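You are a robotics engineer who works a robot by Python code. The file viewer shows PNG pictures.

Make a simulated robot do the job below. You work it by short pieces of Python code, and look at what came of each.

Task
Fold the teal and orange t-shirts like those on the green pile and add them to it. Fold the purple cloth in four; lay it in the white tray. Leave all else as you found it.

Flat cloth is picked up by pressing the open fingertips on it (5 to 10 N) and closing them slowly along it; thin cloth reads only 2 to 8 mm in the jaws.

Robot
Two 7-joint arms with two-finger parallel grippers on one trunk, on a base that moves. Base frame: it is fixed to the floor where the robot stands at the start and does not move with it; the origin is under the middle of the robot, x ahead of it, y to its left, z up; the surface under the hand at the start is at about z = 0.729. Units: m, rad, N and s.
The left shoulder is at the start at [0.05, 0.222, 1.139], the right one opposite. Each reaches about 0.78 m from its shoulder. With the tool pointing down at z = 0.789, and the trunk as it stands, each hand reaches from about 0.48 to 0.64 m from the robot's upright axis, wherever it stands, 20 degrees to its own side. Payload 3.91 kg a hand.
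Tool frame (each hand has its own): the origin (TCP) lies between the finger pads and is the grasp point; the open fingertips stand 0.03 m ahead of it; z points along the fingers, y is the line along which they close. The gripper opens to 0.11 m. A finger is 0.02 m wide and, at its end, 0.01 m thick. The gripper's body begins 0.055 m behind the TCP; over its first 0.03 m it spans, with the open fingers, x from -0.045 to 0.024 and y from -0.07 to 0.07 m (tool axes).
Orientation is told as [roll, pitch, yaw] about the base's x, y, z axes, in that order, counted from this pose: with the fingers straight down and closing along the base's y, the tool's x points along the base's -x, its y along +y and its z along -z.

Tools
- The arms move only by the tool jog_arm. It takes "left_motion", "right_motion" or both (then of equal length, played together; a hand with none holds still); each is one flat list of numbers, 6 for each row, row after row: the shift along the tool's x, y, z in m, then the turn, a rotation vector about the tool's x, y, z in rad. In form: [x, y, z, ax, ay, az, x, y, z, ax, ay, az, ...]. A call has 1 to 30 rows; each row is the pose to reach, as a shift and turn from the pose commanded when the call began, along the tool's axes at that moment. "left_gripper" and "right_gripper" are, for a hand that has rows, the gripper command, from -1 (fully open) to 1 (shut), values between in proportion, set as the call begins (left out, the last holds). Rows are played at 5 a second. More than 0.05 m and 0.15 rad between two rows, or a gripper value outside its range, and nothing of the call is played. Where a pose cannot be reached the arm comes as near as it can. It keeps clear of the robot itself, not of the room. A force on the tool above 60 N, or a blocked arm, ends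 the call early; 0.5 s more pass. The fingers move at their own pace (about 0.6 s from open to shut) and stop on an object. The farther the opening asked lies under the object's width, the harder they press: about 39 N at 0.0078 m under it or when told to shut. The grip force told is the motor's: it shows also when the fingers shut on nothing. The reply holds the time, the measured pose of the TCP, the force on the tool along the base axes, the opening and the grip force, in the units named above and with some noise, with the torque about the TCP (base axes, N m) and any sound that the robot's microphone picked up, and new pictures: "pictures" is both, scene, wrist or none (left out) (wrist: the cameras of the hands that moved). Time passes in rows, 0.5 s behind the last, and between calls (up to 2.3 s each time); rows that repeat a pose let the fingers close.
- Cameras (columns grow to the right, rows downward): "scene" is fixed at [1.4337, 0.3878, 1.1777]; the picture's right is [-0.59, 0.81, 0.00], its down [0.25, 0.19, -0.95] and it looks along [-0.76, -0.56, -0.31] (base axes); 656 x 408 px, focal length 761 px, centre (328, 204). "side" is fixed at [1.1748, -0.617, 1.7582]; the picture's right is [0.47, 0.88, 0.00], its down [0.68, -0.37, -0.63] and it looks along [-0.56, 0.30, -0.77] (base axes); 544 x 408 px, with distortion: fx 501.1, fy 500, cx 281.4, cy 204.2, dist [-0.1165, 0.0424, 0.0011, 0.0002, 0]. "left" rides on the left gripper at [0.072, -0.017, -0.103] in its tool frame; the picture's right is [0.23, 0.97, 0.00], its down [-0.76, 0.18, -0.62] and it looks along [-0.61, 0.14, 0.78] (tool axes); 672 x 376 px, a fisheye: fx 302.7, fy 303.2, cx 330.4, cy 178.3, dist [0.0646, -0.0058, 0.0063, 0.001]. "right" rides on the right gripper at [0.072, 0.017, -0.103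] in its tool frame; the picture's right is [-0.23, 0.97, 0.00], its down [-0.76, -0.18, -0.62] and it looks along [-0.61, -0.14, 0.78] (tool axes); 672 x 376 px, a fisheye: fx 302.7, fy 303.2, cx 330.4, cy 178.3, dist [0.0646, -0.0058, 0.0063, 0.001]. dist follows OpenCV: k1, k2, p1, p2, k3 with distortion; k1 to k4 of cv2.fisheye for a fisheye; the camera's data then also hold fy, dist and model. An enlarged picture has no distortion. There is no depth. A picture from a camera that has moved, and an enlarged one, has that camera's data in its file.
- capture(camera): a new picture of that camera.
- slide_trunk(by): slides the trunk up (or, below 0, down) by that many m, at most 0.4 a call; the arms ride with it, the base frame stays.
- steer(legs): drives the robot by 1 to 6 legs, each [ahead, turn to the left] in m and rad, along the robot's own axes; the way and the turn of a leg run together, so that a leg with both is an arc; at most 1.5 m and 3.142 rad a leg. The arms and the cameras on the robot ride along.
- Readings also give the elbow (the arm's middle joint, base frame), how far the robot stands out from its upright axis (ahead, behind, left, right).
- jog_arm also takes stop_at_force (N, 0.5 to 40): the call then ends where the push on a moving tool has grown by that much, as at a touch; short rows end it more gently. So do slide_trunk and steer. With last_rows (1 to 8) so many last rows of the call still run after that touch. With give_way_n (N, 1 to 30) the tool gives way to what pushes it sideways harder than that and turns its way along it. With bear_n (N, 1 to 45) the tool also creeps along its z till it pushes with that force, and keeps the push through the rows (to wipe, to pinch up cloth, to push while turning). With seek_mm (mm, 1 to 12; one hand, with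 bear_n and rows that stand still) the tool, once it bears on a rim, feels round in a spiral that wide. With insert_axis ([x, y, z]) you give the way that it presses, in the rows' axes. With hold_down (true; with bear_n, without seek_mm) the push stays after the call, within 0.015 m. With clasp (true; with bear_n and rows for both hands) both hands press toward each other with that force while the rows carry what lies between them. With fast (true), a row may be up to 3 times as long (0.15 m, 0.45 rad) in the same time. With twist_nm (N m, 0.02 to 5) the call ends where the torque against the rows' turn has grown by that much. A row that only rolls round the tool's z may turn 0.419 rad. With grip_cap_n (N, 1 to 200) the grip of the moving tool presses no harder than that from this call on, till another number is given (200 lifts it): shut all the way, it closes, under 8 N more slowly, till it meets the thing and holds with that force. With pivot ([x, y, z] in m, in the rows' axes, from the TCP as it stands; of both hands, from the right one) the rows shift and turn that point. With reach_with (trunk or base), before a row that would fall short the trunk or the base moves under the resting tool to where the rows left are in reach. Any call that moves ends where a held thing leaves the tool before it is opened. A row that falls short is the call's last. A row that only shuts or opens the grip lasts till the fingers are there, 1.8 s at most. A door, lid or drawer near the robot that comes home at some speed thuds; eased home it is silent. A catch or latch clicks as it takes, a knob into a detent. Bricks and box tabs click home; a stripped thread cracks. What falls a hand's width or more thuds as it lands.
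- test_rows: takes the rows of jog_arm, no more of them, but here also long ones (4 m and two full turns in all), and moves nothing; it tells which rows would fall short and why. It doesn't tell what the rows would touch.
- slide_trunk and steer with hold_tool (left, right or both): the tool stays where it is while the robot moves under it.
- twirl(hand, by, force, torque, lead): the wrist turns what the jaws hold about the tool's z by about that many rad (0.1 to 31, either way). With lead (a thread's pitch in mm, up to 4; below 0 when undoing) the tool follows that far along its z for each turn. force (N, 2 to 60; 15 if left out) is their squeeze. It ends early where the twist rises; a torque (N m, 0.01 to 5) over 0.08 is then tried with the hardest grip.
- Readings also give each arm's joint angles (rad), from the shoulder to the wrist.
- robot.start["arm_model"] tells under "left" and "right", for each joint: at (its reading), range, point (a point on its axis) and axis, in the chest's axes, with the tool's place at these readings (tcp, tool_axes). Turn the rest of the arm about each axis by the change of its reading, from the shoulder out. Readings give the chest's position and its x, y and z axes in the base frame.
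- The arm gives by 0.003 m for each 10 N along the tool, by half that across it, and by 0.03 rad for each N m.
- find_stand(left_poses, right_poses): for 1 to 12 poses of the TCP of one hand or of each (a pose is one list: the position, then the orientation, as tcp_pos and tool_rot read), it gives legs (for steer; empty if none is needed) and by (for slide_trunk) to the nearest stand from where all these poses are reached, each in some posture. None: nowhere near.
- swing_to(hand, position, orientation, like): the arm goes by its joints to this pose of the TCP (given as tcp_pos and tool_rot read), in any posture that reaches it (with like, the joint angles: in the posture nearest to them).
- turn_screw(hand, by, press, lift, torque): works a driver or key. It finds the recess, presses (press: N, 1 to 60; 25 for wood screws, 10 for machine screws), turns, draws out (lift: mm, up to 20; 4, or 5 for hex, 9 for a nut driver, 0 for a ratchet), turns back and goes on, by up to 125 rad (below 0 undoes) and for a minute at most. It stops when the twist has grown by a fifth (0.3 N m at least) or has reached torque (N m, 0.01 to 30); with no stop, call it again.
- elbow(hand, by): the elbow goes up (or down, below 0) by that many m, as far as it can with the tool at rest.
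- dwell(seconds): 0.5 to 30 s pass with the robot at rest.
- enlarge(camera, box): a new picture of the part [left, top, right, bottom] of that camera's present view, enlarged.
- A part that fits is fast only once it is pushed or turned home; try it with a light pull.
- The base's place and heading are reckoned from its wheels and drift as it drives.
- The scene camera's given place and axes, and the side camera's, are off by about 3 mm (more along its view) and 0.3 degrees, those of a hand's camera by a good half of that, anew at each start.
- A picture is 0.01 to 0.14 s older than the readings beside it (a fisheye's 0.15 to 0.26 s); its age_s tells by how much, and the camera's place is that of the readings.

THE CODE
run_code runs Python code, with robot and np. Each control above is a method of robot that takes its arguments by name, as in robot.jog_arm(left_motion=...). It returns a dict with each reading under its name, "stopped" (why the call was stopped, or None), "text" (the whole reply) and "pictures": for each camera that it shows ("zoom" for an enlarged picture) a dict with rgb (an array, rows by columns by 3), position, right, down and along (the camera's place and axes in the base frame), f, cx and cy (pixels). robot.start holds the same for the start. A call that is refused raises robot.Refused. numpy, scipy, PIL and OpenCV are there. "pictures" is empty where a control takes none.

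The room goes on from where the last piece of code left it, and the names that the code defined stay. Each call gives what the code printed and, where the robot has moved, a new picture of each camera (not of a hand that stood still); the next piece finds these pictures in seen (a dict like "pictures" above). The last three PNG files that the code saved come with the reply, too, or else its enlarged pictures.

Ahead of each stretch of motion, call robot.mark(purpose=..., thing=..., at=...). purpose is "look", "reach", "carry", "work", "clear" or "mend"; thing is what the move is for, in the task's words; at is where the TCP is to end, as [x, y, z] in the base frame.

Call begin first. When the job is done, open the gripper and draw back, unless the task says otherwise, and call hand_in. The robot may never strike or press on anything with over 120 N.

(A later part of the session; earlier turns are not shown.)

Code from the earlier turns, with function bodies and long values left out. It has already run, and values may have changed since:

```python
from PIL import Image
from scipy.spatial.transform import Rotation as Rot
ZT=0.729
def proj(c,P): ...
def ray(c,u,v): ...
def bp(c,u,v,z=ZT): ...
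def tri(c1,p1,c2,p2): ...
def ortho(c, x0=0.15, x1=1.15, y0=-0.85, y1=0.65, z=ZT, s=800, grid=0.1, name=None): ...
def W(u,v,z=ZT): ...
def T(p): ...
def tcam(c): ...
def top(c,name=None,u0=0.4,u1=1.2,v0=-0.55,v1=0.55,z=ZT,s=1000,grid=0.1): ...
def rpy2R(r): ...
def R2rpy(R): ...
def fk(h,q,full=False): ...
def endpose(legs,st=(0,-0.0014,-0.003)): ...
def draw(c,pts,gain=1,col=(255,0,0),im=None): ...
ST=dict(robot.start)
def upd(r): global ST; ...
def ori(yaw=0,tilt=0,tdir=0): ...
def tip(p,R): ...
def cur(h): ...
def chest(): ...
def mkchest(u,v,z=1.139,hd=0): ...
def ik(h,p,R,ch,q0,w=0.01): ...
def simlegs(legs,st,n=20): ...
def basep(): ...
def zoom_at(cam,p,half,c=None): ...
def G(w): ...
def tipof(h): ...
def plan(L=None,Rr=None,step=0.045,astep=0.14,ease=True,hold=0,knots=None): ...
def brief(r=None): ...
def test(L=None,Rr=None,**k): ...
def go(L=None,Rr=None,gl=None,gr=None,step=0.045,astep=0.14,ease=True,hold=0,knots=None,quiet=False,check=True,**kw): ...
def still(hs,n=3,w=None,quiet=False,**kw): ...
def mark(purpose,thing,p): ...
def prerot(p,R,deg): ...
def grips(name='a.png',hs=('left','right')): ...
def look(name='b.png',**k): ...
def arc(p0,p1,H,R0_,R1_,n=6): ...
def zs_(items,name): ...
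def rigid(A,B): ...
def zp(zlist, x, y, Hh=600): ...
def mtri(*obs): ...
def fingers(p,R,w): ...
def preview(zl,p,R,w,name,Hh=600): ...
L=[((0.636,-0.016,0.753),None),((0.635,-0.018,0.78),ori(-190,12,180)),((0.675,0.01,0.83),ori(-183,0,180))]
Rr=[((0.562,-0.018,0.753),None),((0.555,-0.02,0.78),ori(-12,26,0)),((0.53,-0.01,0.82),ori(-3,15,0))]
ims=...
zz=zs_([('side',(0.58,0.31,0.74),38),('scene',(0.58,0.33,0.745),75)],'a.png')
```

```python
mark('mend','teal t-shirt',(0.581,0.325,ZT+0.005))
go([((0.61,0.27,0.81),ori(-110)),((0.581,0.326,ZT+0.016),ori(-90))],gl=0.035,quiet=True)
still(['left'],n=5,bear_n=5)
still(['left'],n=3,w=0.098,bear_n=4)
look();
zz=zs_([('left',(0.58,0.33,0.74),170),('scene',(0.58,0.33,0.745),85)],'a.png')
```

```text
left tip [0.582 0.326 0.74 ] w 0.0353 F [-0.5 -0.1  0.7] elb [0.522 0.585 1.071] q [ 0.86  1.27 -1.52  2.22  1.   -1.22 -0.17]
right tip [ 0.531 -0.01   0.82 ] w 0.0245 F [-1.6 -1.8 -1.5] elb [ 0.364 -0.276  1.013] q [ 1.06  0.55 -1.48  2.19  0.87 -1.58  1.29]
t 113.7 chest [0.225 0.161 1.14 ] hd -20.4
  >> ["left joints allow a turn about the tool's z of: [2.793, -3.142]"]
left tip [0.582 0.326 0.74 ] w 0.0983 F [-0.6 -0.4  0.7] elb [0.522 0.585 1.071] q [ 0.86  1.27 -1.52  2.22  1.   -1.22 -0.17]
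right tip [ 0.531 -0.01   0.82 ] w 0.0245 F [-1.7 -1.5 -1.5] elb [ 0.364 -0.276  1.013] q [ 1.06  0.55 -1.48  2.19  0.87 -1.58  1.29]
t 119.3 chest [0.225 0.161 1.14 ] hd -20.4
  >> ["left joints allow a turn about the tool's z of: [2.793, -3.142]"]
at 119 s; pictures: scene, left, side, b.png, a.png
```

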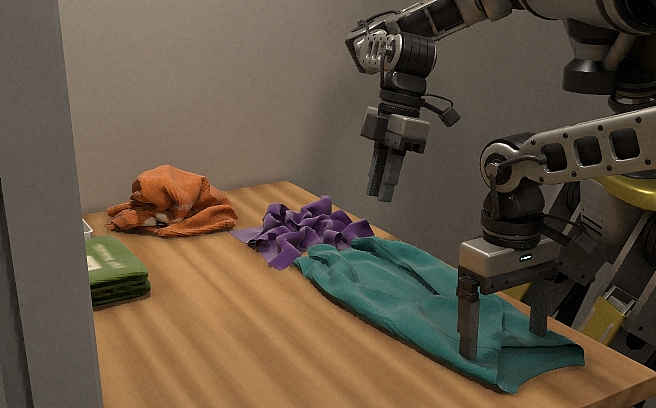

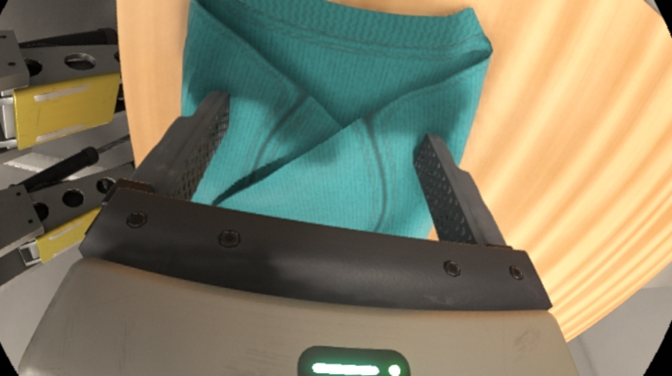

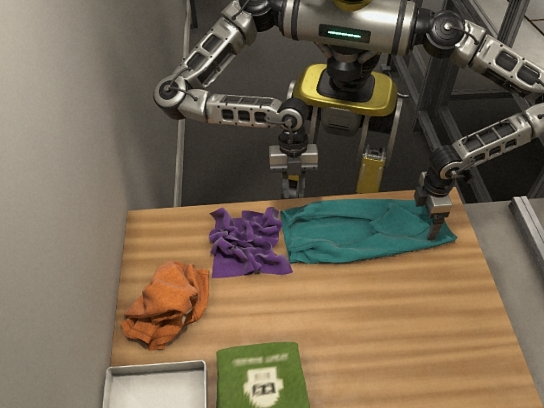

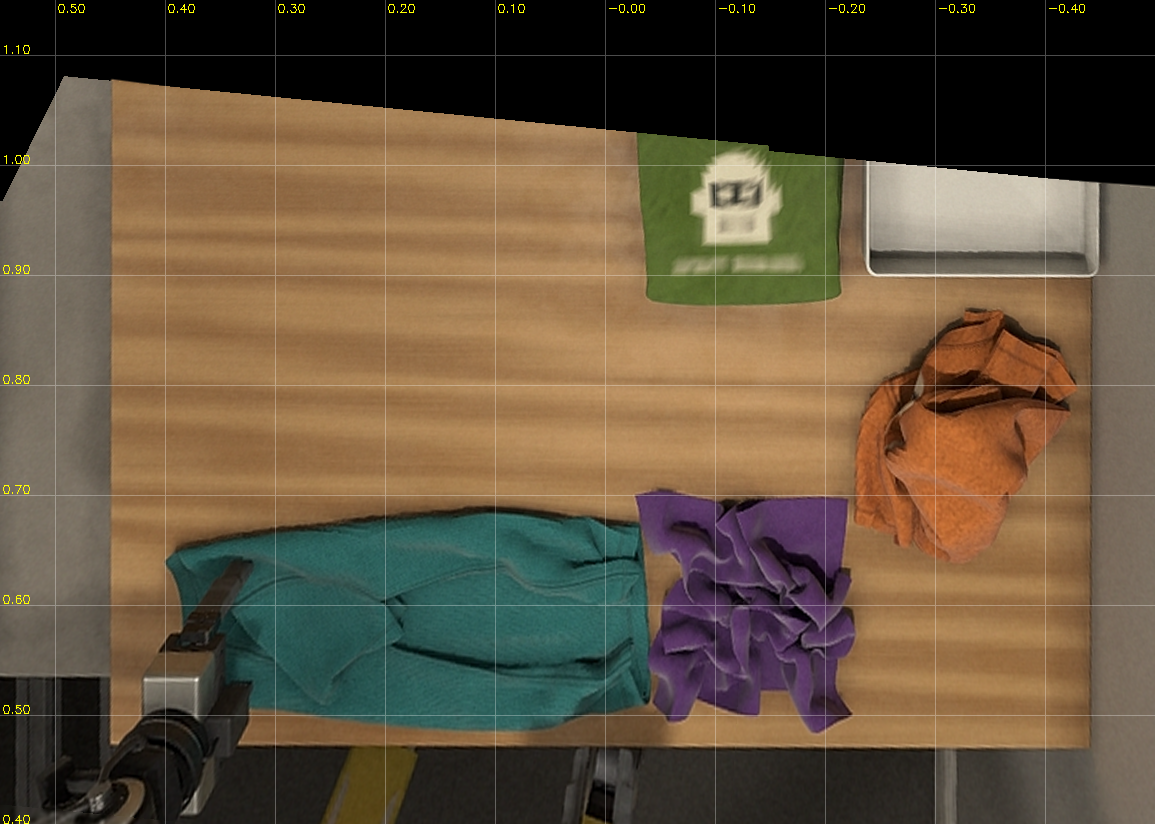

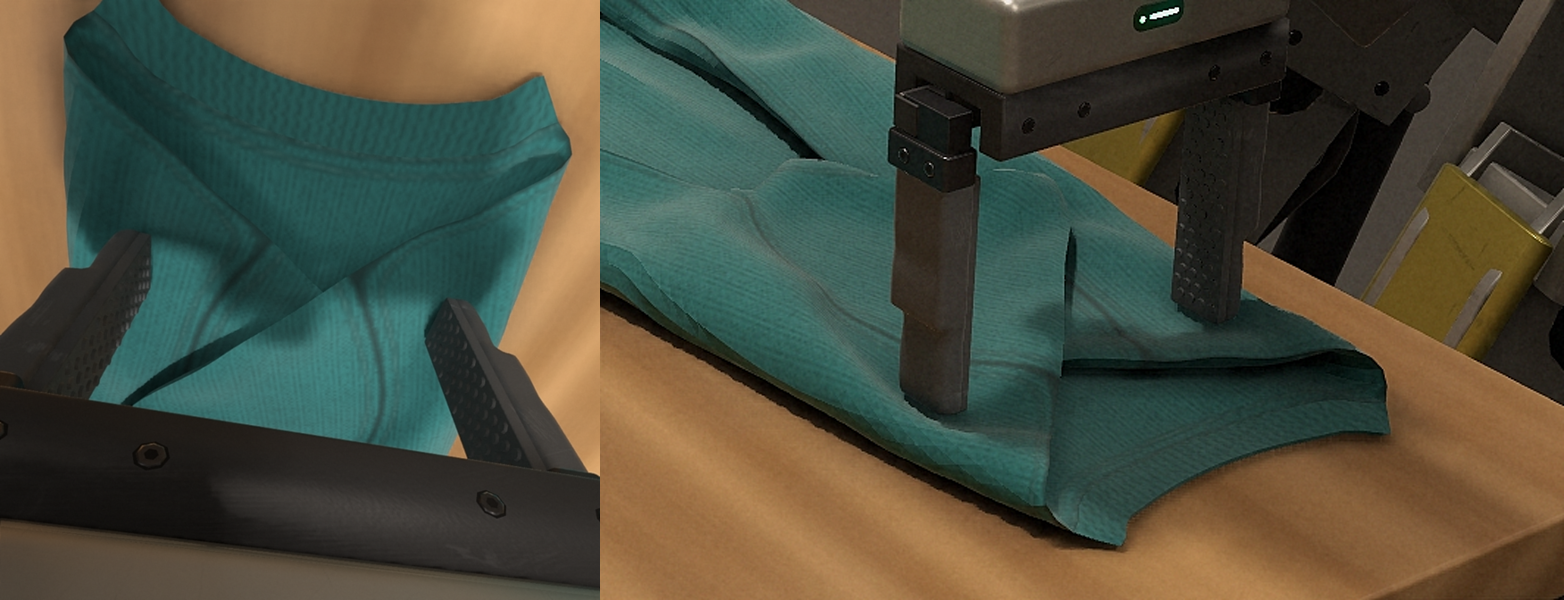

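```python
go([((0.582,0.326,0.752),ori(-90))],quiet=True)
go([((0.582,0.326,0.752),ori(-90)),((0.582,0.326,0.752),ori(-90)),((0.582,0.326,0.7365),ori(-90))],gl=0.035,step=0.008,quiet=True)
still(['left'],n=4,bear_n=8)
if T(ST['left_ft_force'])[2]>2.5:
    still(['left'],n=3,w=0.098,bear_n=7)
look();
zz=zs_([('left',(0.58,0.33,0.74),170),('scene',(0.58,0.33,0.745),85)],'a.png')
```

```text
left tip [0.582 0.326 0.734] w 0.0357 F [-0.3  2.3  6.2] elb [0.522 0.584 1.068] q [ 0.84  1.26 -1.52  2.21  0.98 -1.2  -0.16]
right tip [ 0.53 -0.01  0.82] w 0.0245 F [-1.6 -1.6 -1.3] elb [ 0.364 -0.276  1.013] q [ 1.06  0.55 -1.48  2.19  0.87 -1.58  1.29]
t 122.7 chest [0.224 0.161 1.14 ] hd -20.4
  >> ["left joints allow a turn about the tool's z of: [2.967, -3.142]"]
left tip [0.582 0.326 0.733] w 0.098 F [0.2 2.8 9.7] elb [0.522 0.584 1.067] q [ 0.84  1.26 -1.52  2.21  0.98 -1.2  -0.16]
right tip [ 0.53 -0.01  0.82] w 0.0245 F [-1.5 -1.6 -1.3] elb [ 0.364 -0.276  1.013] q [ 1.06  0.55 -1.48  2.19  0.87 -1.58  1.29]
t 123.9 chest [0.224 0.16  1.14 ] hd -20.4
  >> ["left joints allow a turn about the tool's z of: [2.967, -3.142]"]
at 124 s; pictures: scene, left, side, b.png, a.png
```

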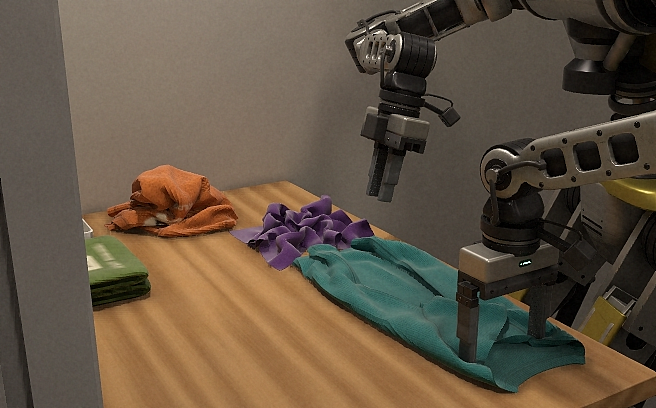

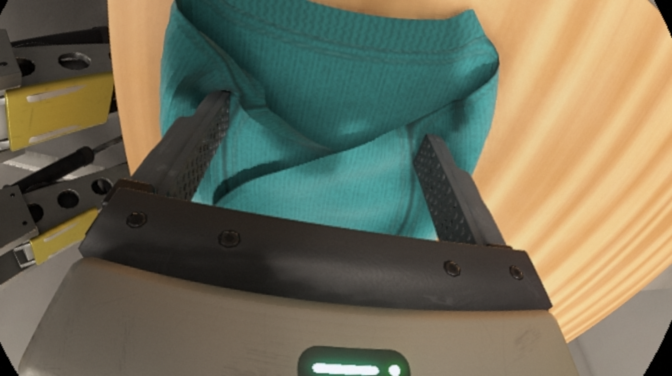

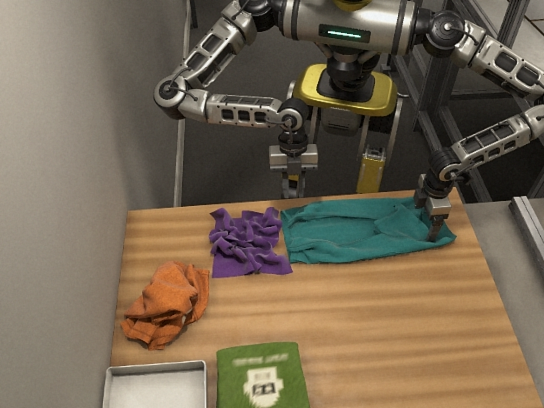

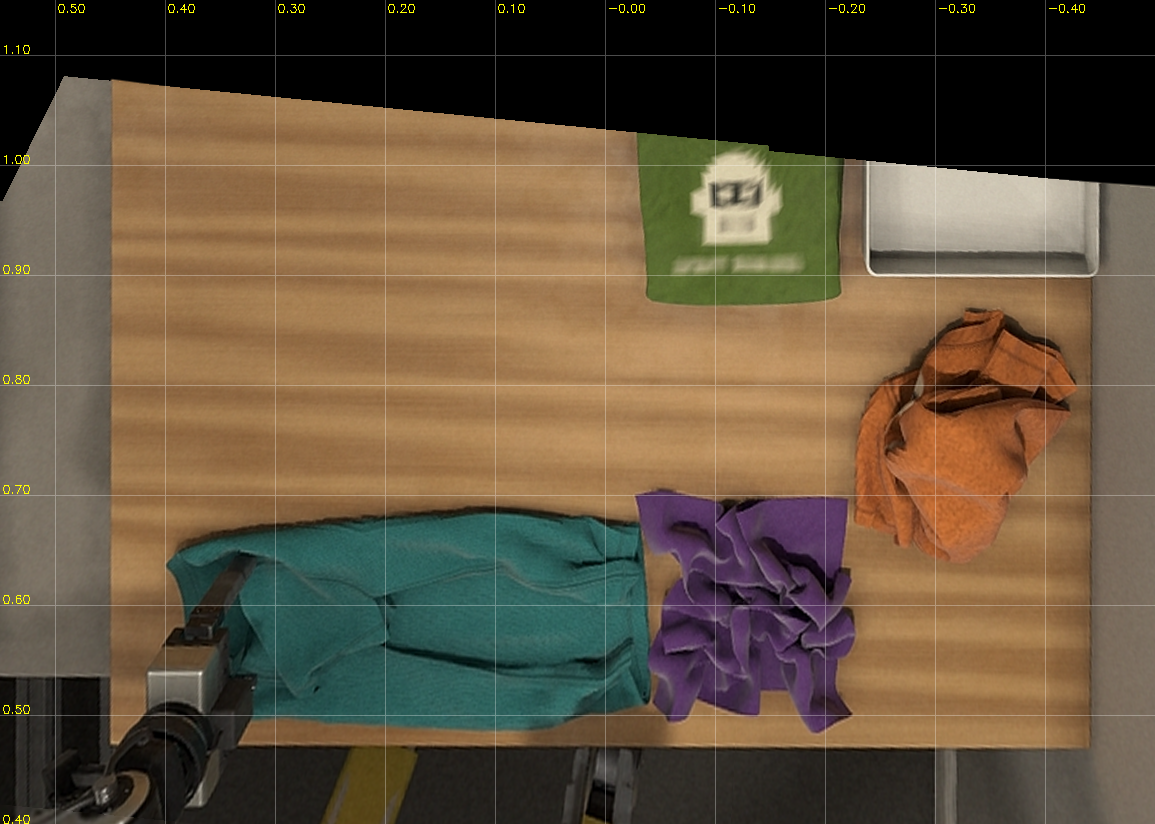

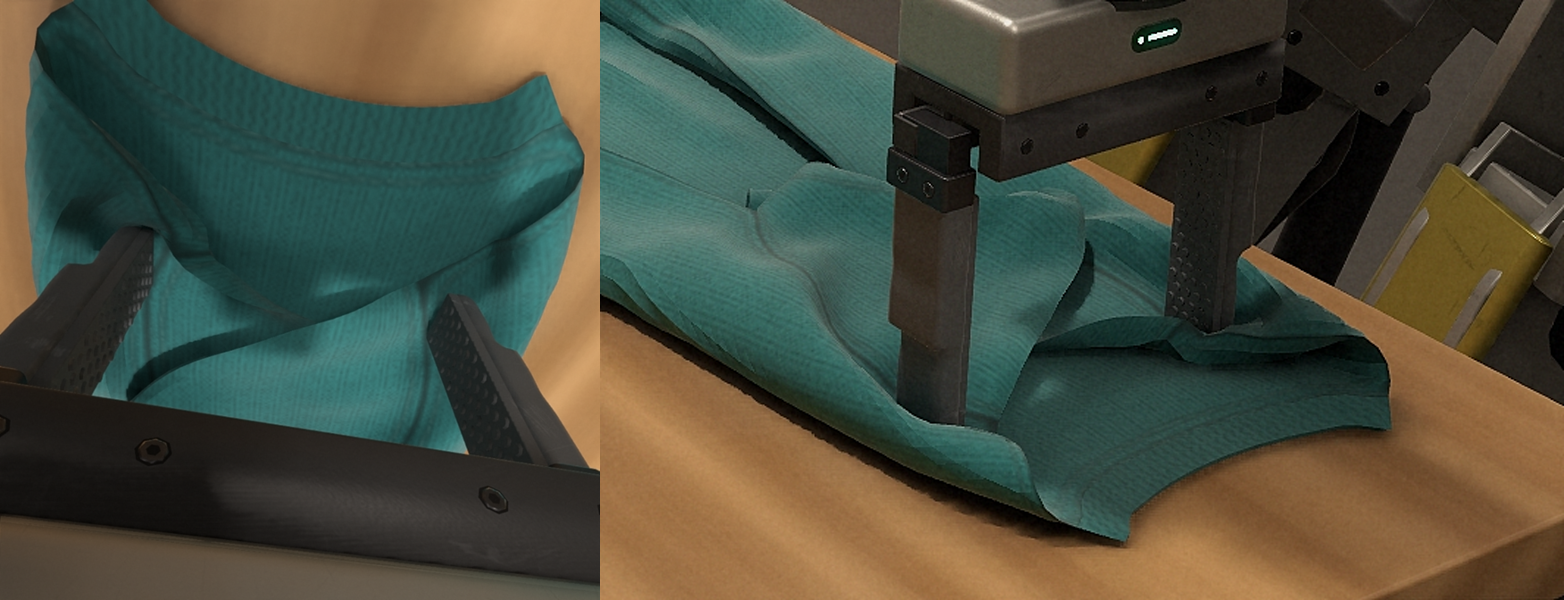

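```python
def ori2(yaw,tu,tv):
    # fingers lean tu deg toward +u, then the whole is turned about u so that they lean tv deg toward +v
    return Rot.from_euler('x',tv,degrees=True).as_matrix()@ori(yaw,tu,0)
for hd in (-20,-10,-5,0):
    ch=mkchest(0.225,0.161,1.139,hd);print(hd)
    for h,p,R in [('left',(0.645,-0.003,ZT),ori2(180,-3,0)),('right',(0.538,-0.006,ZT),ori2(0,20,0)),('left',(0.64,0.322,0.76),ori2(180,-3,-35)),('right',(0.535,0.32,0.76),ori2(0,20,-35)),('right',(0.535,0.32,0.76),ori2(0,20,-25))]:
        print('  ',h,*ik(h,tip(p,R),R,ch,np.array([1.1,0.4,-1.45,1.5,1.2,-1.5,-1.6 if h=='left' else 1.0])))
```

```text
-20
   left [ 1.086  0.113 -1.487  1.187  1.165 -1.423 -1.712] 1.4168897718725492e-05 5.615199313100066e-05 [0.601 0.275 1.002]
   right [ 0.9    0.55  -1.626  2.041  0.544 -1.36   1.24 ] 1.5955143759922747e-05 0.0001494401450054073 [ 0.342 -0.266  0.974]
   left [ 0.802  1.465 -1.462  1.891  1.982 -0.661 -2.806] 4.550649841289341e-05 0.0004976570221842444 [0.484 0.616 1.105]
   right [ 0.316 -0.401 -1.571  1.395 -0.291 -1.825  0.922] 0.07761207621851446 0.36221924508069825 [0.32  0.033 0.886]
   right [ 0.419 -0.401 -1.571  1.417 -0.079 -1.787  1.059] 0.06165001639737823 0.2897101030163166 [0.344 0.025 0.896]
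-10
   left [ 1.099 -0.154 -1.513  0.92   1.169 -1.41  -1.874] 3.5637076691389646e-05 0.00015546856535436022 [0.557 0.262 1.008]
   right [ 0.834  0.73  -1.597  2.163  0.479 -1.38   1.361] 2.0328127226079185e-05 0.00017691330558381786 [ 0.375 -0.277  0.98 ]
   left [ 0.713  1.192 -1.195  1.777  1.786 -0.897 -2.696] 3.1496490316193664e-05 0.00032115007977663915 [0.447 0.621 1.047]
   right [ 0.573 -0.401 -1.571  1.342  0.069 -1.946  1.168] 0.063536378834611 0.2878457913306182 [0.401 0.041 0.915]
   right [ 0.638 -0.401 -1.571  1.354  0.208 -1.88   1.281] 0.045599134439427466 0.21038354972970696 [0.415 0.039 0.925]
-5
   left [ 1.099 -0.301 -1.523  0.755  1.169 -1.395 -1.973] 5.750207320857888e-05 0.00025465200833874513 [0.532 0.25  1.013]
   right [ 0.796  0.82  -1.587  2.221  0.444 -1.382  1.426] 2.273090768409802e-05 0.00019255963859585648 [ 0.392 -0.281  0.986]
   left [ 0.726  1.046 -1.136  1.708  1.714 -1.009 -2.684] 2.586233323186884e-05 0.0002707501857783836 [0.431 0.616 1.021]
   right [ 0.668 -0.401 -1.571  1.298  0.216 -1.986  1.274] 0.054261860030865416 0.24237792261515403 [0.431 0.055 0.93 ]
   right [ 0.718 -0.401 -1.571  1.311  0.319 -1.916  1.373] 0.035803753497953145 0.16352941485491082 [0.441 0.054 0.938]
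0
   left [ 1.105 -0.401 -1.569  0.671  1.2   -1.355 -2.034] 0.0051568168145809746 0.02376721794943563 [0.513 0.249 1.02 ]
   right [ 0.757  0.91  -1.583  2.276  0.407 -1.379  1.497] 2.5357838138602868e-05 0.00021027149065364257 [ 0.411 -0.284  0.995]
   left [ 0.761  0.904 -1.117  1.63   1.66  -1.101 -2.691] 2.1699147095816793e-05 0.00023843944341553862 [0.418 0.606 1.002]
   right [ 0.759 -0.401 -1.584  1.243  0.364 -2.007  1.378] 0.042981595361599914 0.19773194394943946 [0.458 0.074 0.946]
   right [ 0.78  -0.401 -1.572  1.26   0.412 -1.949  1.452] 0.025046982408971602 0.11318440222820297 [0.462 0.074 0.95 ]
at 124 s; pictures: none, as the robot has not moved
```

```python
mark('reach','teal t-shirt',(0.645,-0.002,ZT))
l0=tipof('left')
L=[(l0+[0,0,0.03],None),((0.61,0.25,0.80),ori(-110)),((0.648,0.04,0.80),ori2(-170,-3,0)),((0.648,-0.001,0.765),ori2(-177,-3,0))]
Rr=[((0.53,-0.01,0.82),None),((0.53,-0.01,0.82),None),((0.535,-0.006,0.80),ori2(-3,20,0)),((0.54,-0.005,0.765),ori2(-3,20,0))]
go(L,Rr,gl=0.04,gr=0.04,gl_=None) if False else None
go([L[0]],quiet=True)
go(L[1:],Rr[1:],gl=0.04,gr=0.04)
zr_=zs_([('right',(0.54,-0.005,0.74),120)],'c.png');zl_=zs_([('left',(0.648,-0.001,0.74),120)],'c.png')
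preview(zr_,(0.54,-0.005,0.737),ori2(-3,20,0),0.04,'a.png');preview(zl_,(0.648,-0.001,0.737),ori2(-177,-3,0),0.04,'b.png')
```

```text
left tip [ 0.647 -0.001  0.764] w 0.0403 F [-1.3  1.   0.5] elb [0.616 0.28  1.028] q [ 1.18  0.15 -1.53  1.27  1.26 -1.45 -1.61]
right tip [ 0.54  -0.004  0.764] w 0.0406 F [-1.1 -1.2 -0.9] elb [ 0.349 -0.269  0.986] q [ 0.95  0.55 -1.58  2.11  0.62 -1.44  1.28]
t 127.8 chest [0.225 0.161 1.139] hd -20.4
  >> ["left joints allow a turn about the tool's z of: [1.396, -5.236]", "right joints allow a turn about the tool's z of: [2.618, -5.061]"]
at 128 s; pictures: scene, right, left, side, c.png, a.png, b.png
```

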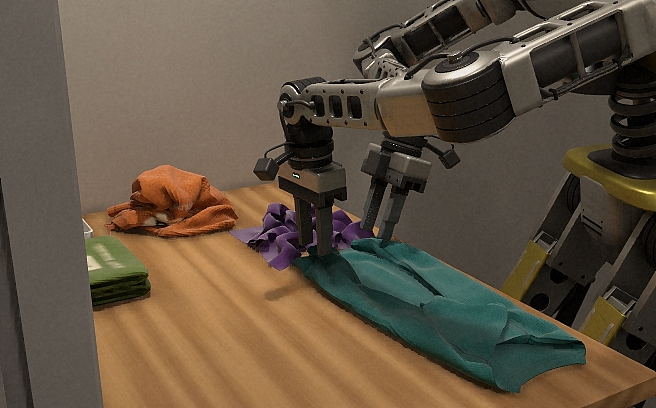

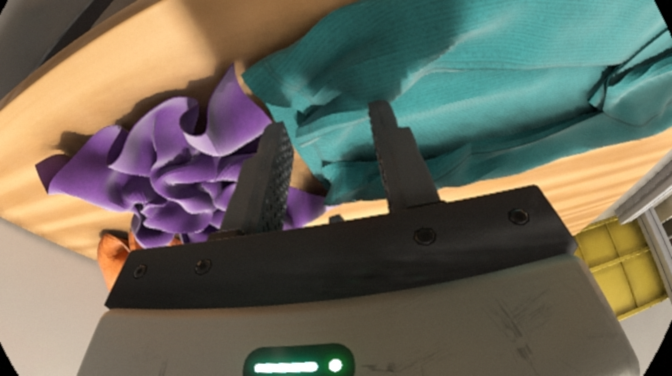

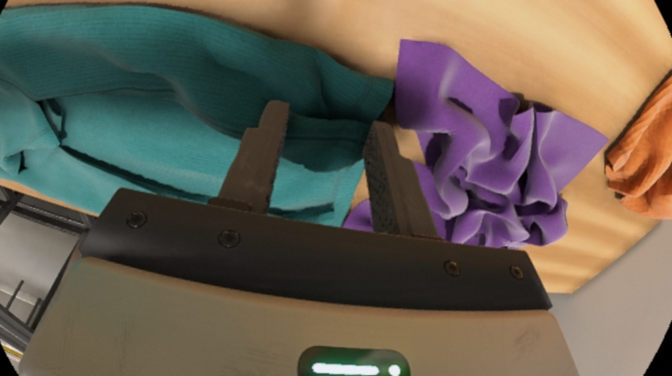

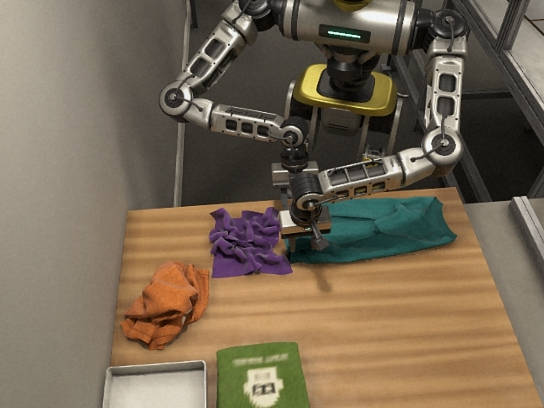

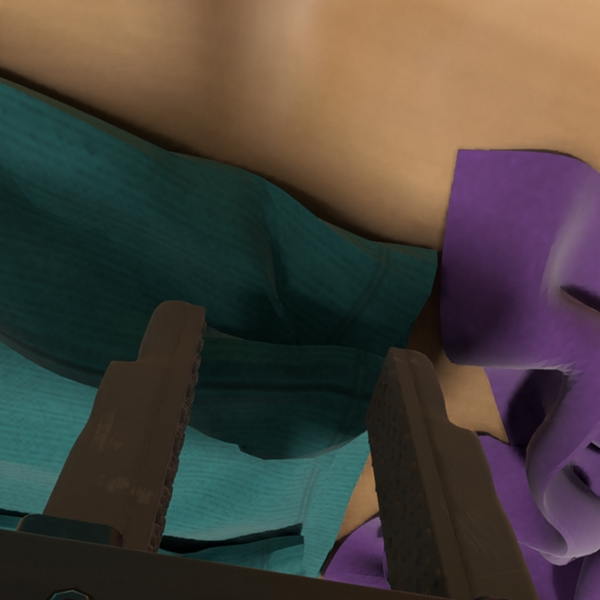

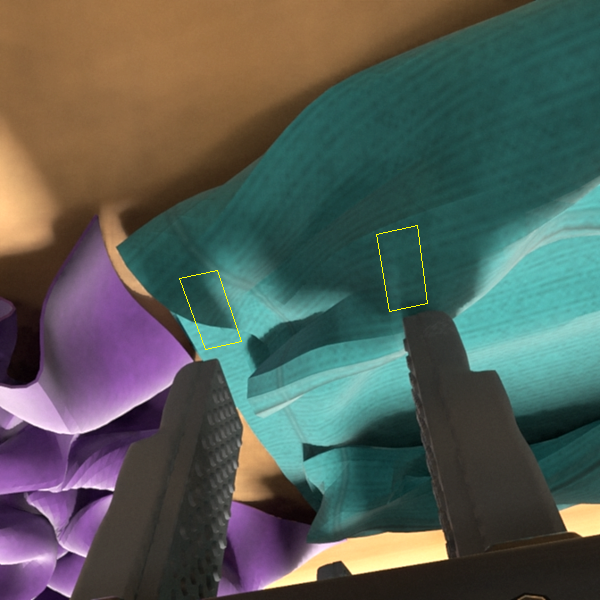

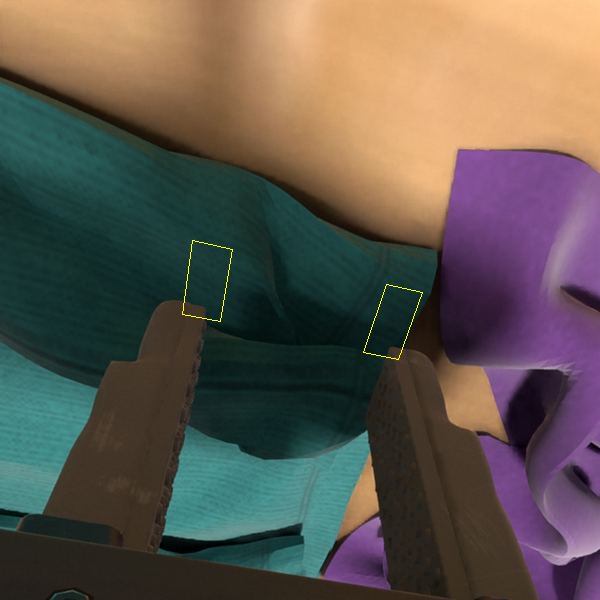

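```python
go([((0.648,-0.001,0.739),None)],[((0.537,-0.005,0.742),None)],step=0.02,quiet=True)
still(['left','right'],n=5,bear_n=8)
still(['left','right'],n=3,w=0,bear_n=8,grip_cap_n=35)
grips();look();
```

```text
left tip [ 0.648 -0.002  0.734] w 0.04 F [-0.6  2.8  8.3] elb [0.608 0.275 1.015] q [ 1.13  0.13 -1.55  1.19  1.23 -1.39 -1.65]
right tip [ 0.539 -0.005  0.737] w 0.0406 F [-3.5 -1.3  7.6] elb [ 0.344 -0.266  0.978] q [ 0.92  0.54 -1.63  2.05  0.56 -1.37  1.28]
t 130.1 chest [0.223 0.161 1.14 ] hd -20.4
  >> ["left joints allow a turn about the tool's z of: [1.396, -5.236]", "right joints allow a turn about the tool's z of: [2.618, -5.061]"]
left tip [ 0.647 -0.003  0.735] w 0.005 F [1.  1.3 7.8] elb [0.608 0.275 1.014] q [ 1.13  0.13 -1.55  1.19  1.23 -1.39 -1.65]
right tip [ 0.541 -0.005  0.737] w 0.0034 F [-2.5 -2.5  8. ] elb [ 0.344 -0.266  0.978] q [ 0.92  0.54 -1.62  2.04  0.56 -1.37  1.28]
t 131.9 chest [0.224 0.161 1.14 ] hd -20.4
  >> ["left joints allow a turn about the tool's z of: [1.396, -5.236]", "right joints allow a turn about the tool's z of: [2.618, -5.061]"]
at 132 s; pictures: scene, right, left, side, a.png, b.png
```

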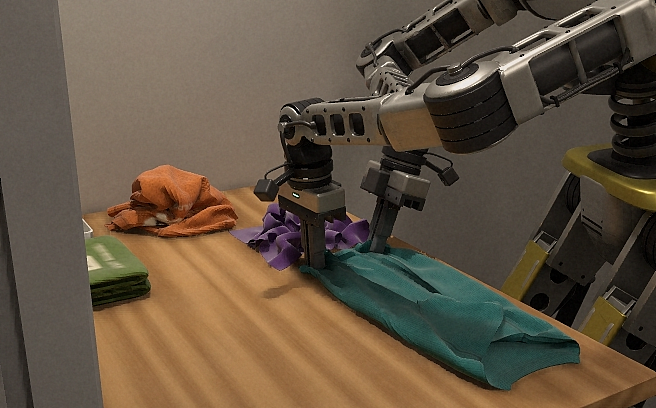

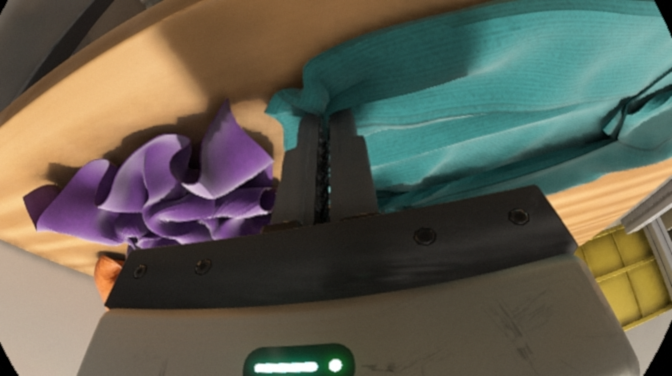

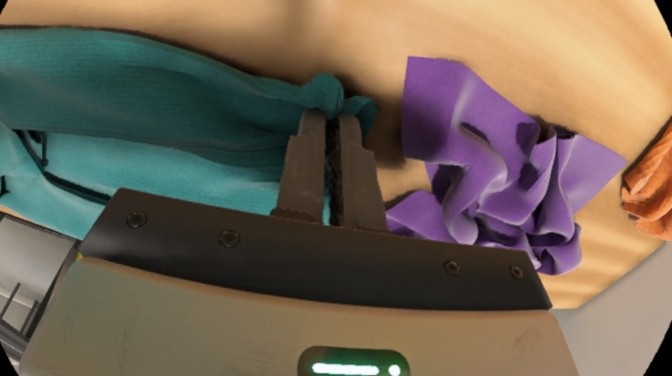

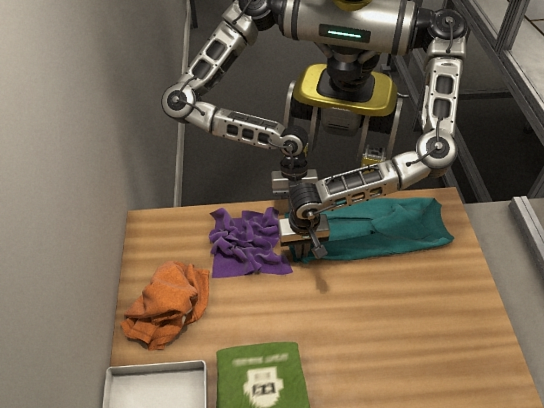

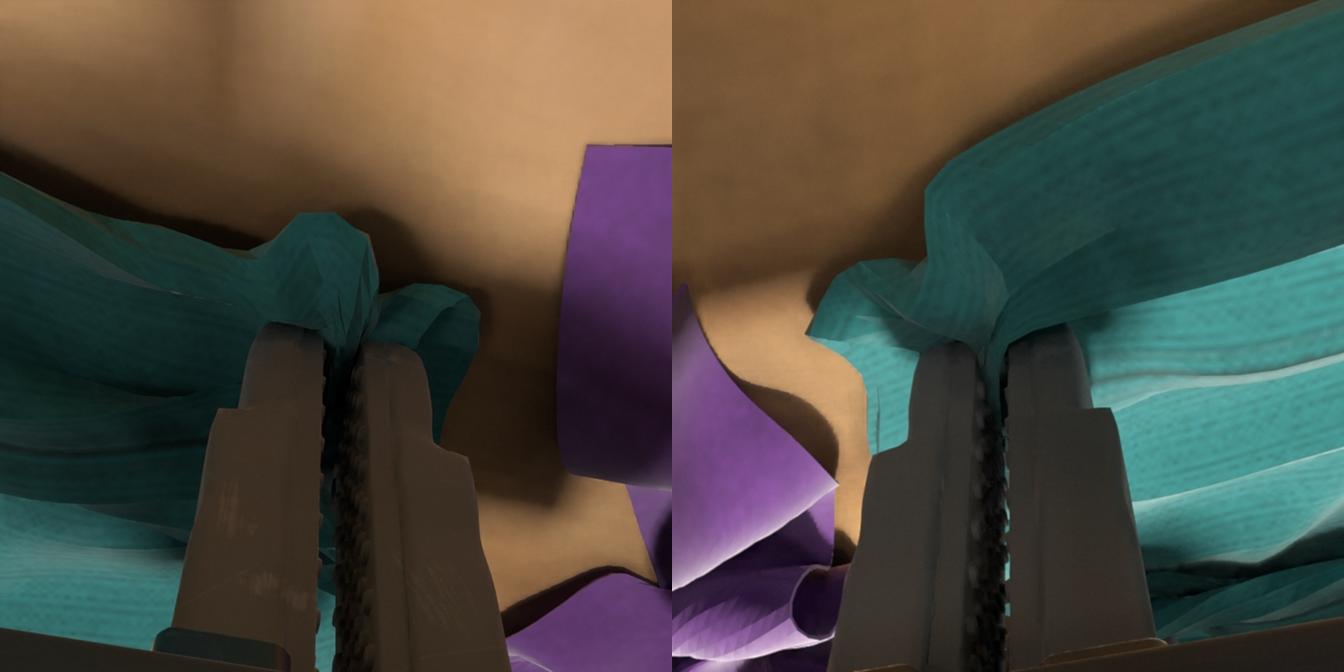

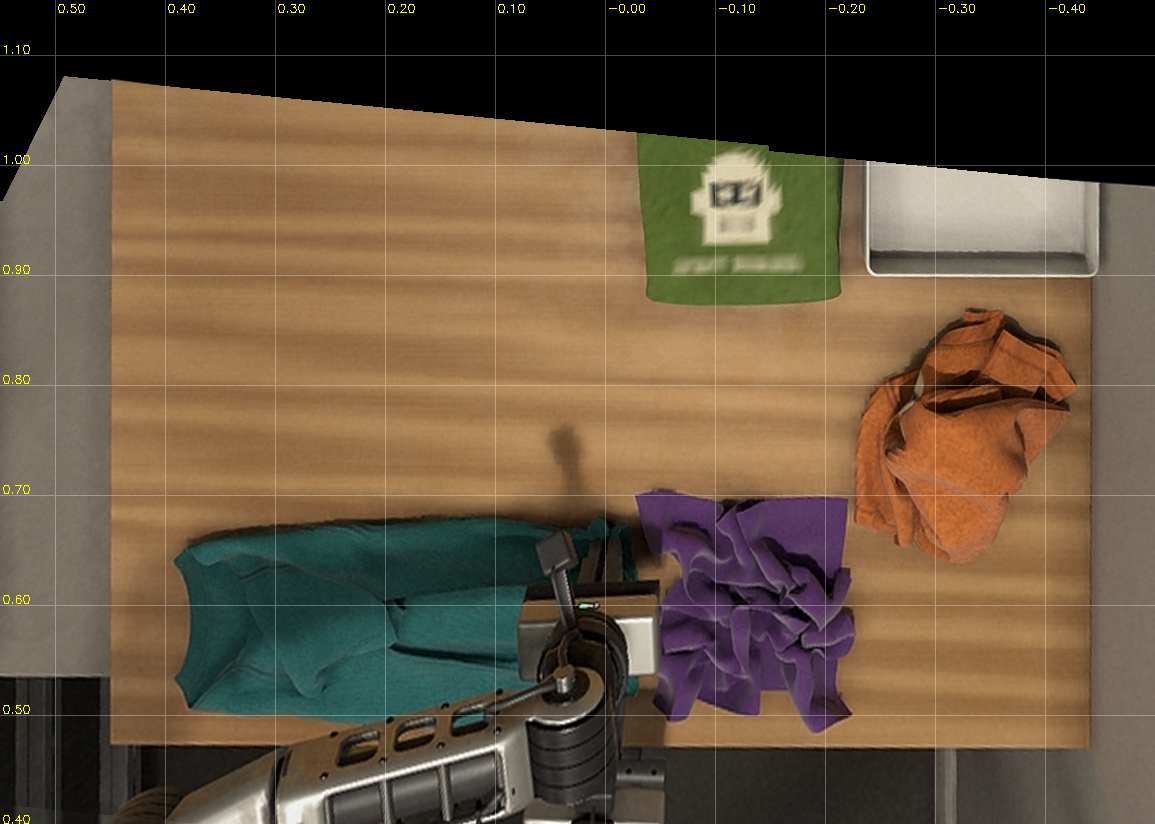

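```python
mark('work','teal t-shirt',(0.635,0.328,0.76))
go([((0.648,0.003,0.765),None),((0.647,0.02,0.795),ori2(-177,-3,-5))],[((0.539,0.001,0.767),None),((0.536,0.018,0.797),ori2(-3,19,-3))],step=0.025)
grips()
zs_([('scene',(0.60,0.03,0.76),75),('side',(0.60,0.0,0.76),45)],'b.png');
```

```text
left tip [0.647 0.021 0.792] w 0.0047 F [ 0.5  1.2 -0.1] elb [0.626 0.326 1.033] q [ 1.18  0.31 -1.47  1.48  1.26 -1.44 -1.58]
right tip [0.535 0.018 0.794] w 0.0034 F [-1.  -1.4 -1.1] elb [ 0.377 -0.246  0.988] q [ 1.    0.43 -1.55  2.14  0.68 -1.62  1.34]
t 133.2 chest [0.225 0.161 1.14 ] hd -20.4
  >> ["left joints allow a turn about the tool's z of: [1.396, -5.236]", "right joints allow a turn about the tool's z of: [2.443, -5.236]"]
at 133 s; pictures: scene, right, left, side, a.png, b.png
```

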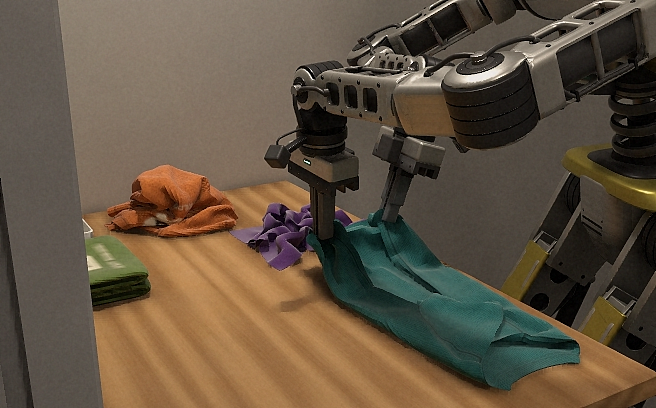

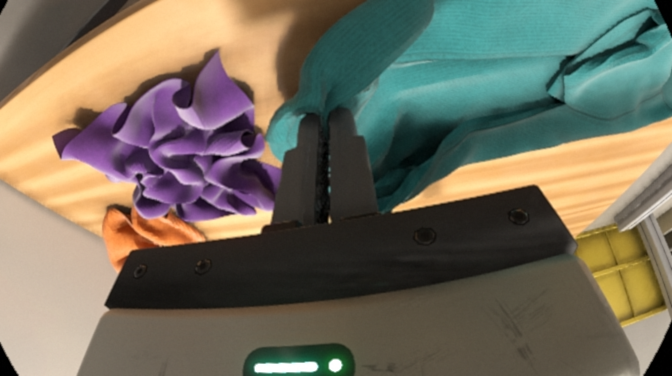

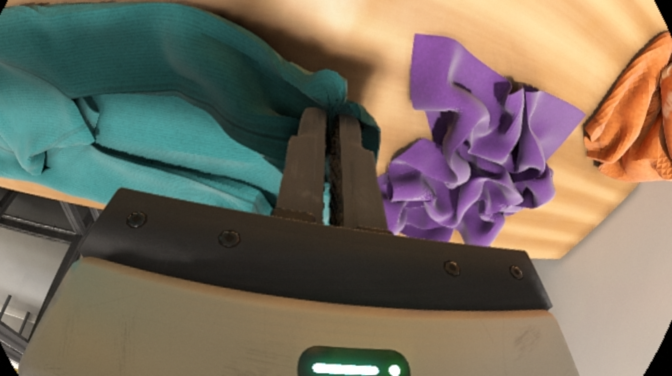

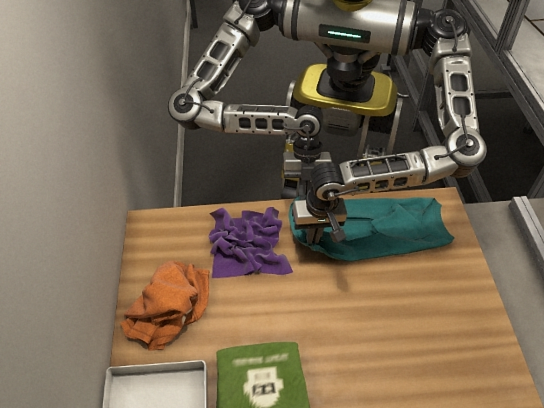

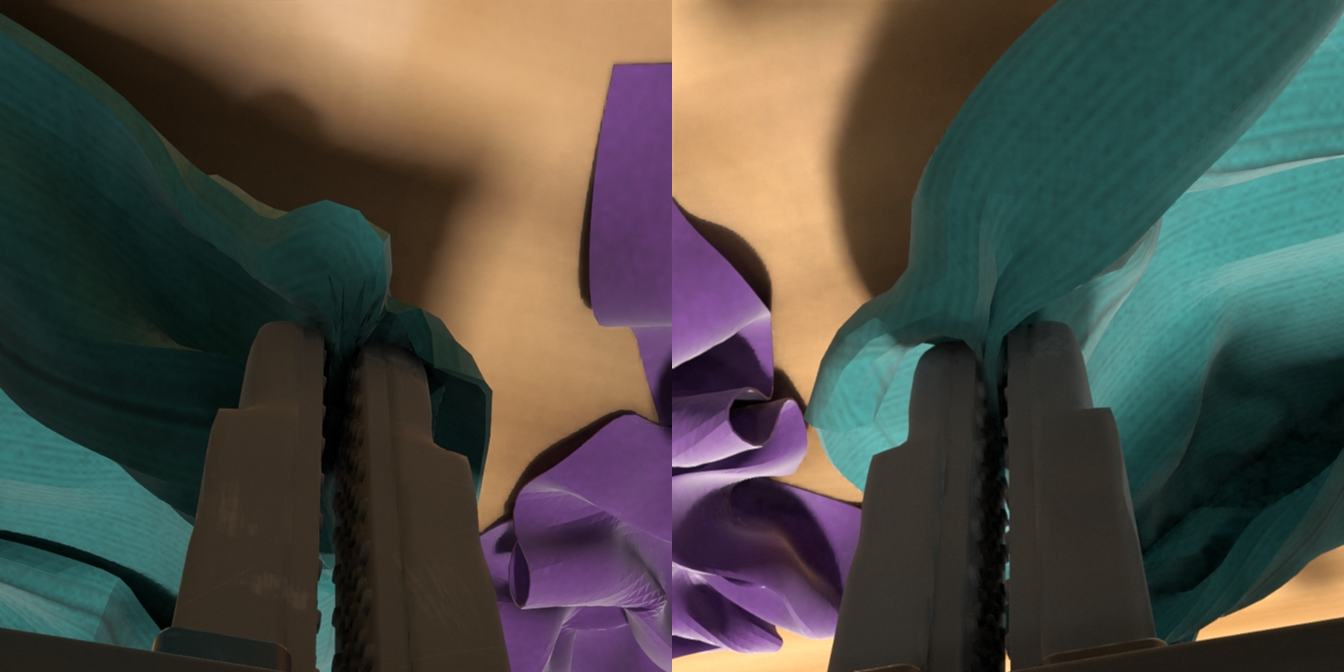

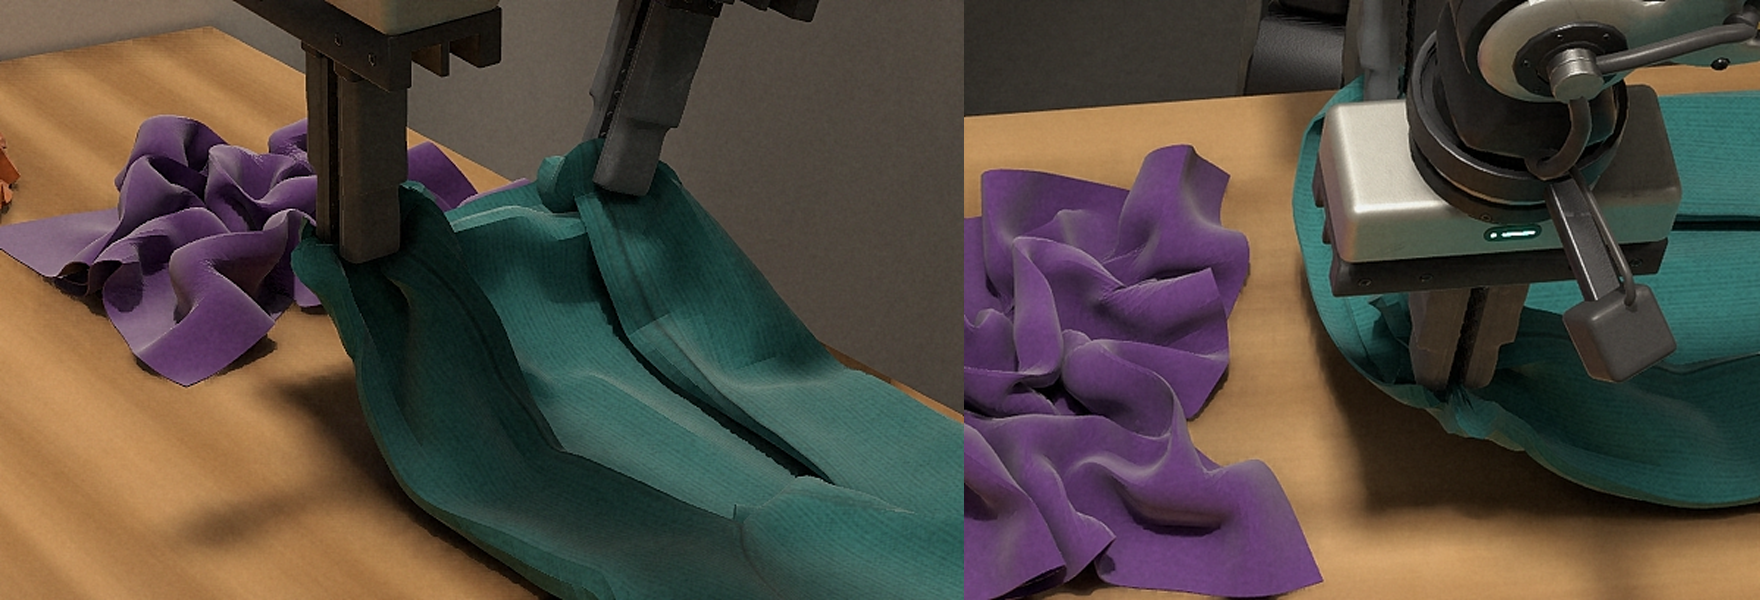

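```python
go([((0.655,0.06,0.84),ori2(-178,-3,-10)),((0.662,0.15,0.872),ori2(-180,-2,-18))],[((0.525,0.058,0.842),ori2(-2,15,-6)),((0.515,0.15,0.874),ori2(0,10,-10))],step=0.03)
zs_([('scene',(0.60,0.14,0.80),110),('side',(0.60,0.13,0.80),60)],'b.png');
```

```text
left tip [0.662 0.15  0.872] w 0.0047 F [ 0.8  1.3 -1.1] elb [0.599 0.497 1.067] q [ 1.17  0.91 -1.28  1.99  1.43 -1.34 -1.77]
right tip [0.516 0.15  0.873] w 0.0034 F [-1.  -0.6 -1. ] elb [ 0.489 -0.1    1.102] q [ 1.45 -0.17 -1.67  1.85  1.27 -1.72  1.66]
t 135.3 chest [0.225 0.161 1.139] hd -20.4
  >> ["left joints allow a turn about the tool's z of: [1.222, -4.712]", "right joints allow a turn about the tool's z of: [1.396, -4.712]"]
at 135 s; pictures: scene, right, left, side, b.png
```

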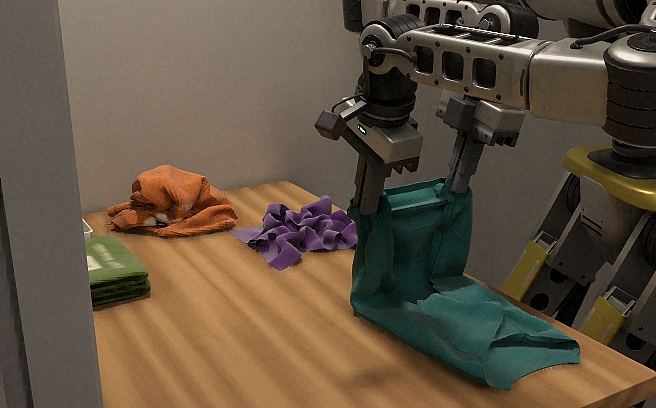

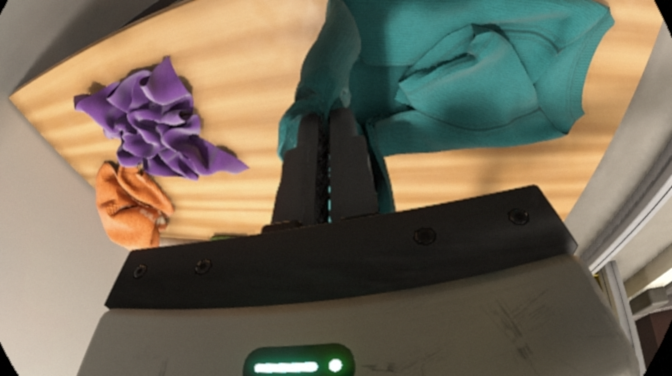

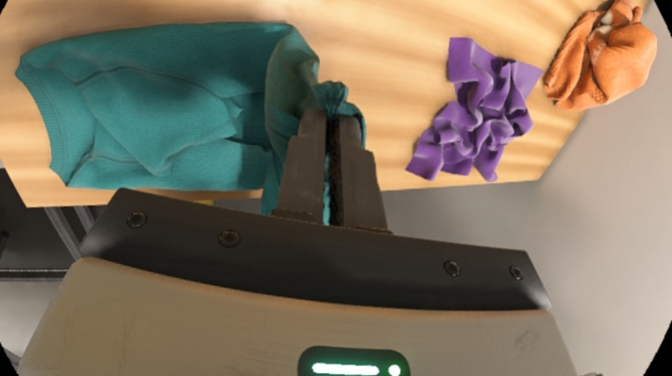

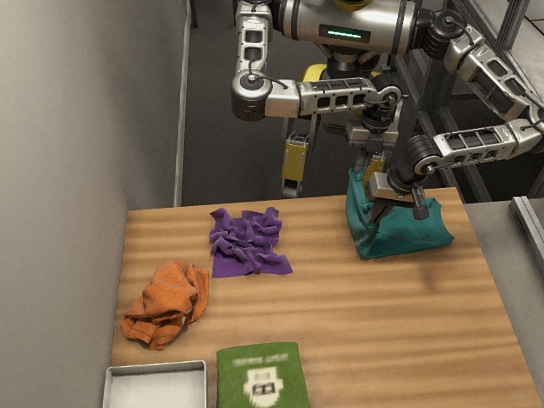

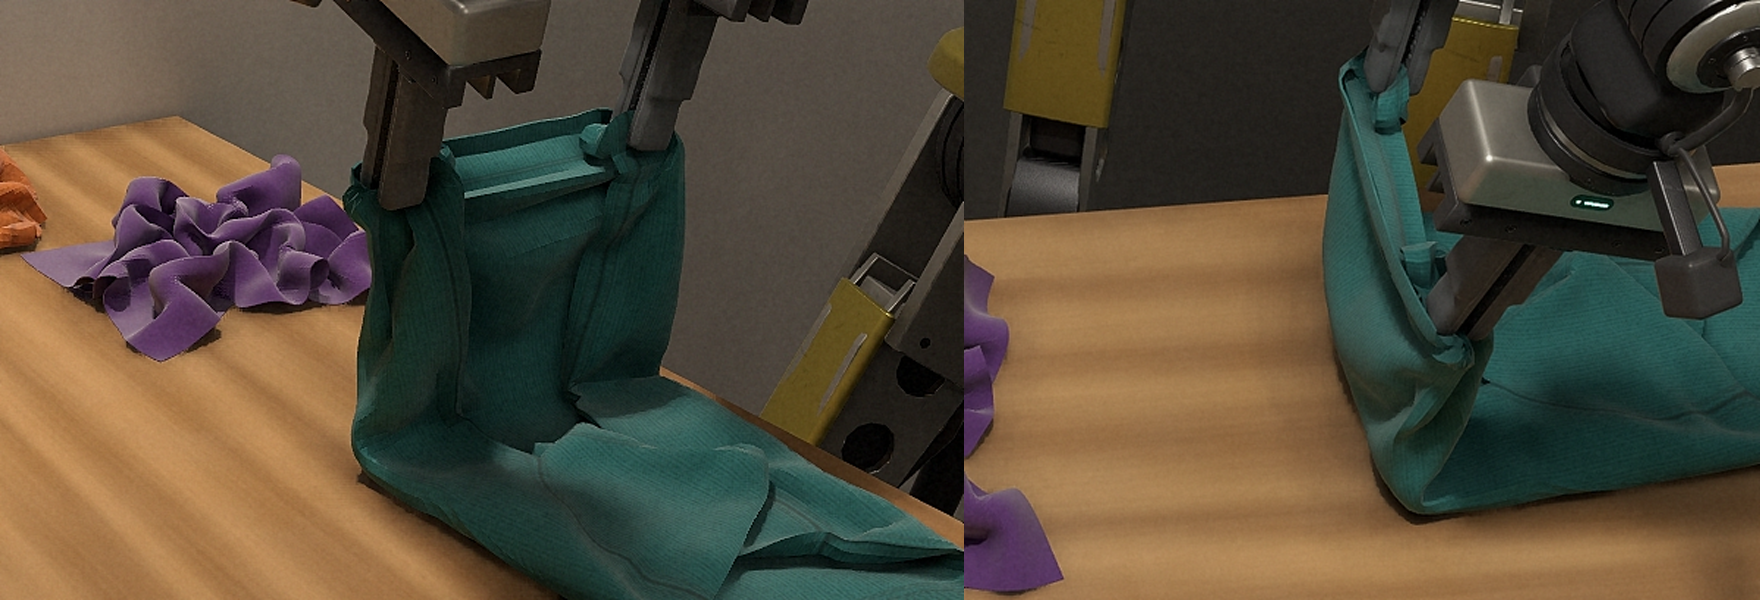

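```python
r=upd(robot.steer(legs=[[0.0,float(np.radians(18)-basep()[2])]],hold_tool='both'));brief(r)
L=[((0.658,0.235,0.853),ori2(-180,0,-25)),((0.655,0.305,0.80),ori2(-180,0,-31)),((0.653,0.328,0.757),ori2(-180,0,-35))]
Rr=[((0.513,0.235,0.853),ori2(0,7,-15)),((0.511,0.305,0.80),ori2(0,4,-19)),((0.510,0.328,0.757),ori2(0,2,-22))]
test(L,Rr,step=0.03)
```

```text
left tip [0.662 0.156 0.872] w 0.0047 F [-1.3  1.8 -0.3] elb [0.482 0.443 1.061] q [ 1.29 -0.06 -1.39  1.24  1.45 -1.43 -2.21]
right tip [0.516 0.153 0.873] w 0.0034 F [-1.3 -0.8 -2.1] elb [ 0.638 -0.05   1.093] q [ 1.41  0.44 -1.66  2.34  1.32 -1.8   2.19]
t 141.5 chest [0.225 0.161 1.139] hd 18.7
{'left': 9, 'right': 9} every row is in reach
at 142 s; pictures: scene, right, left, side
```

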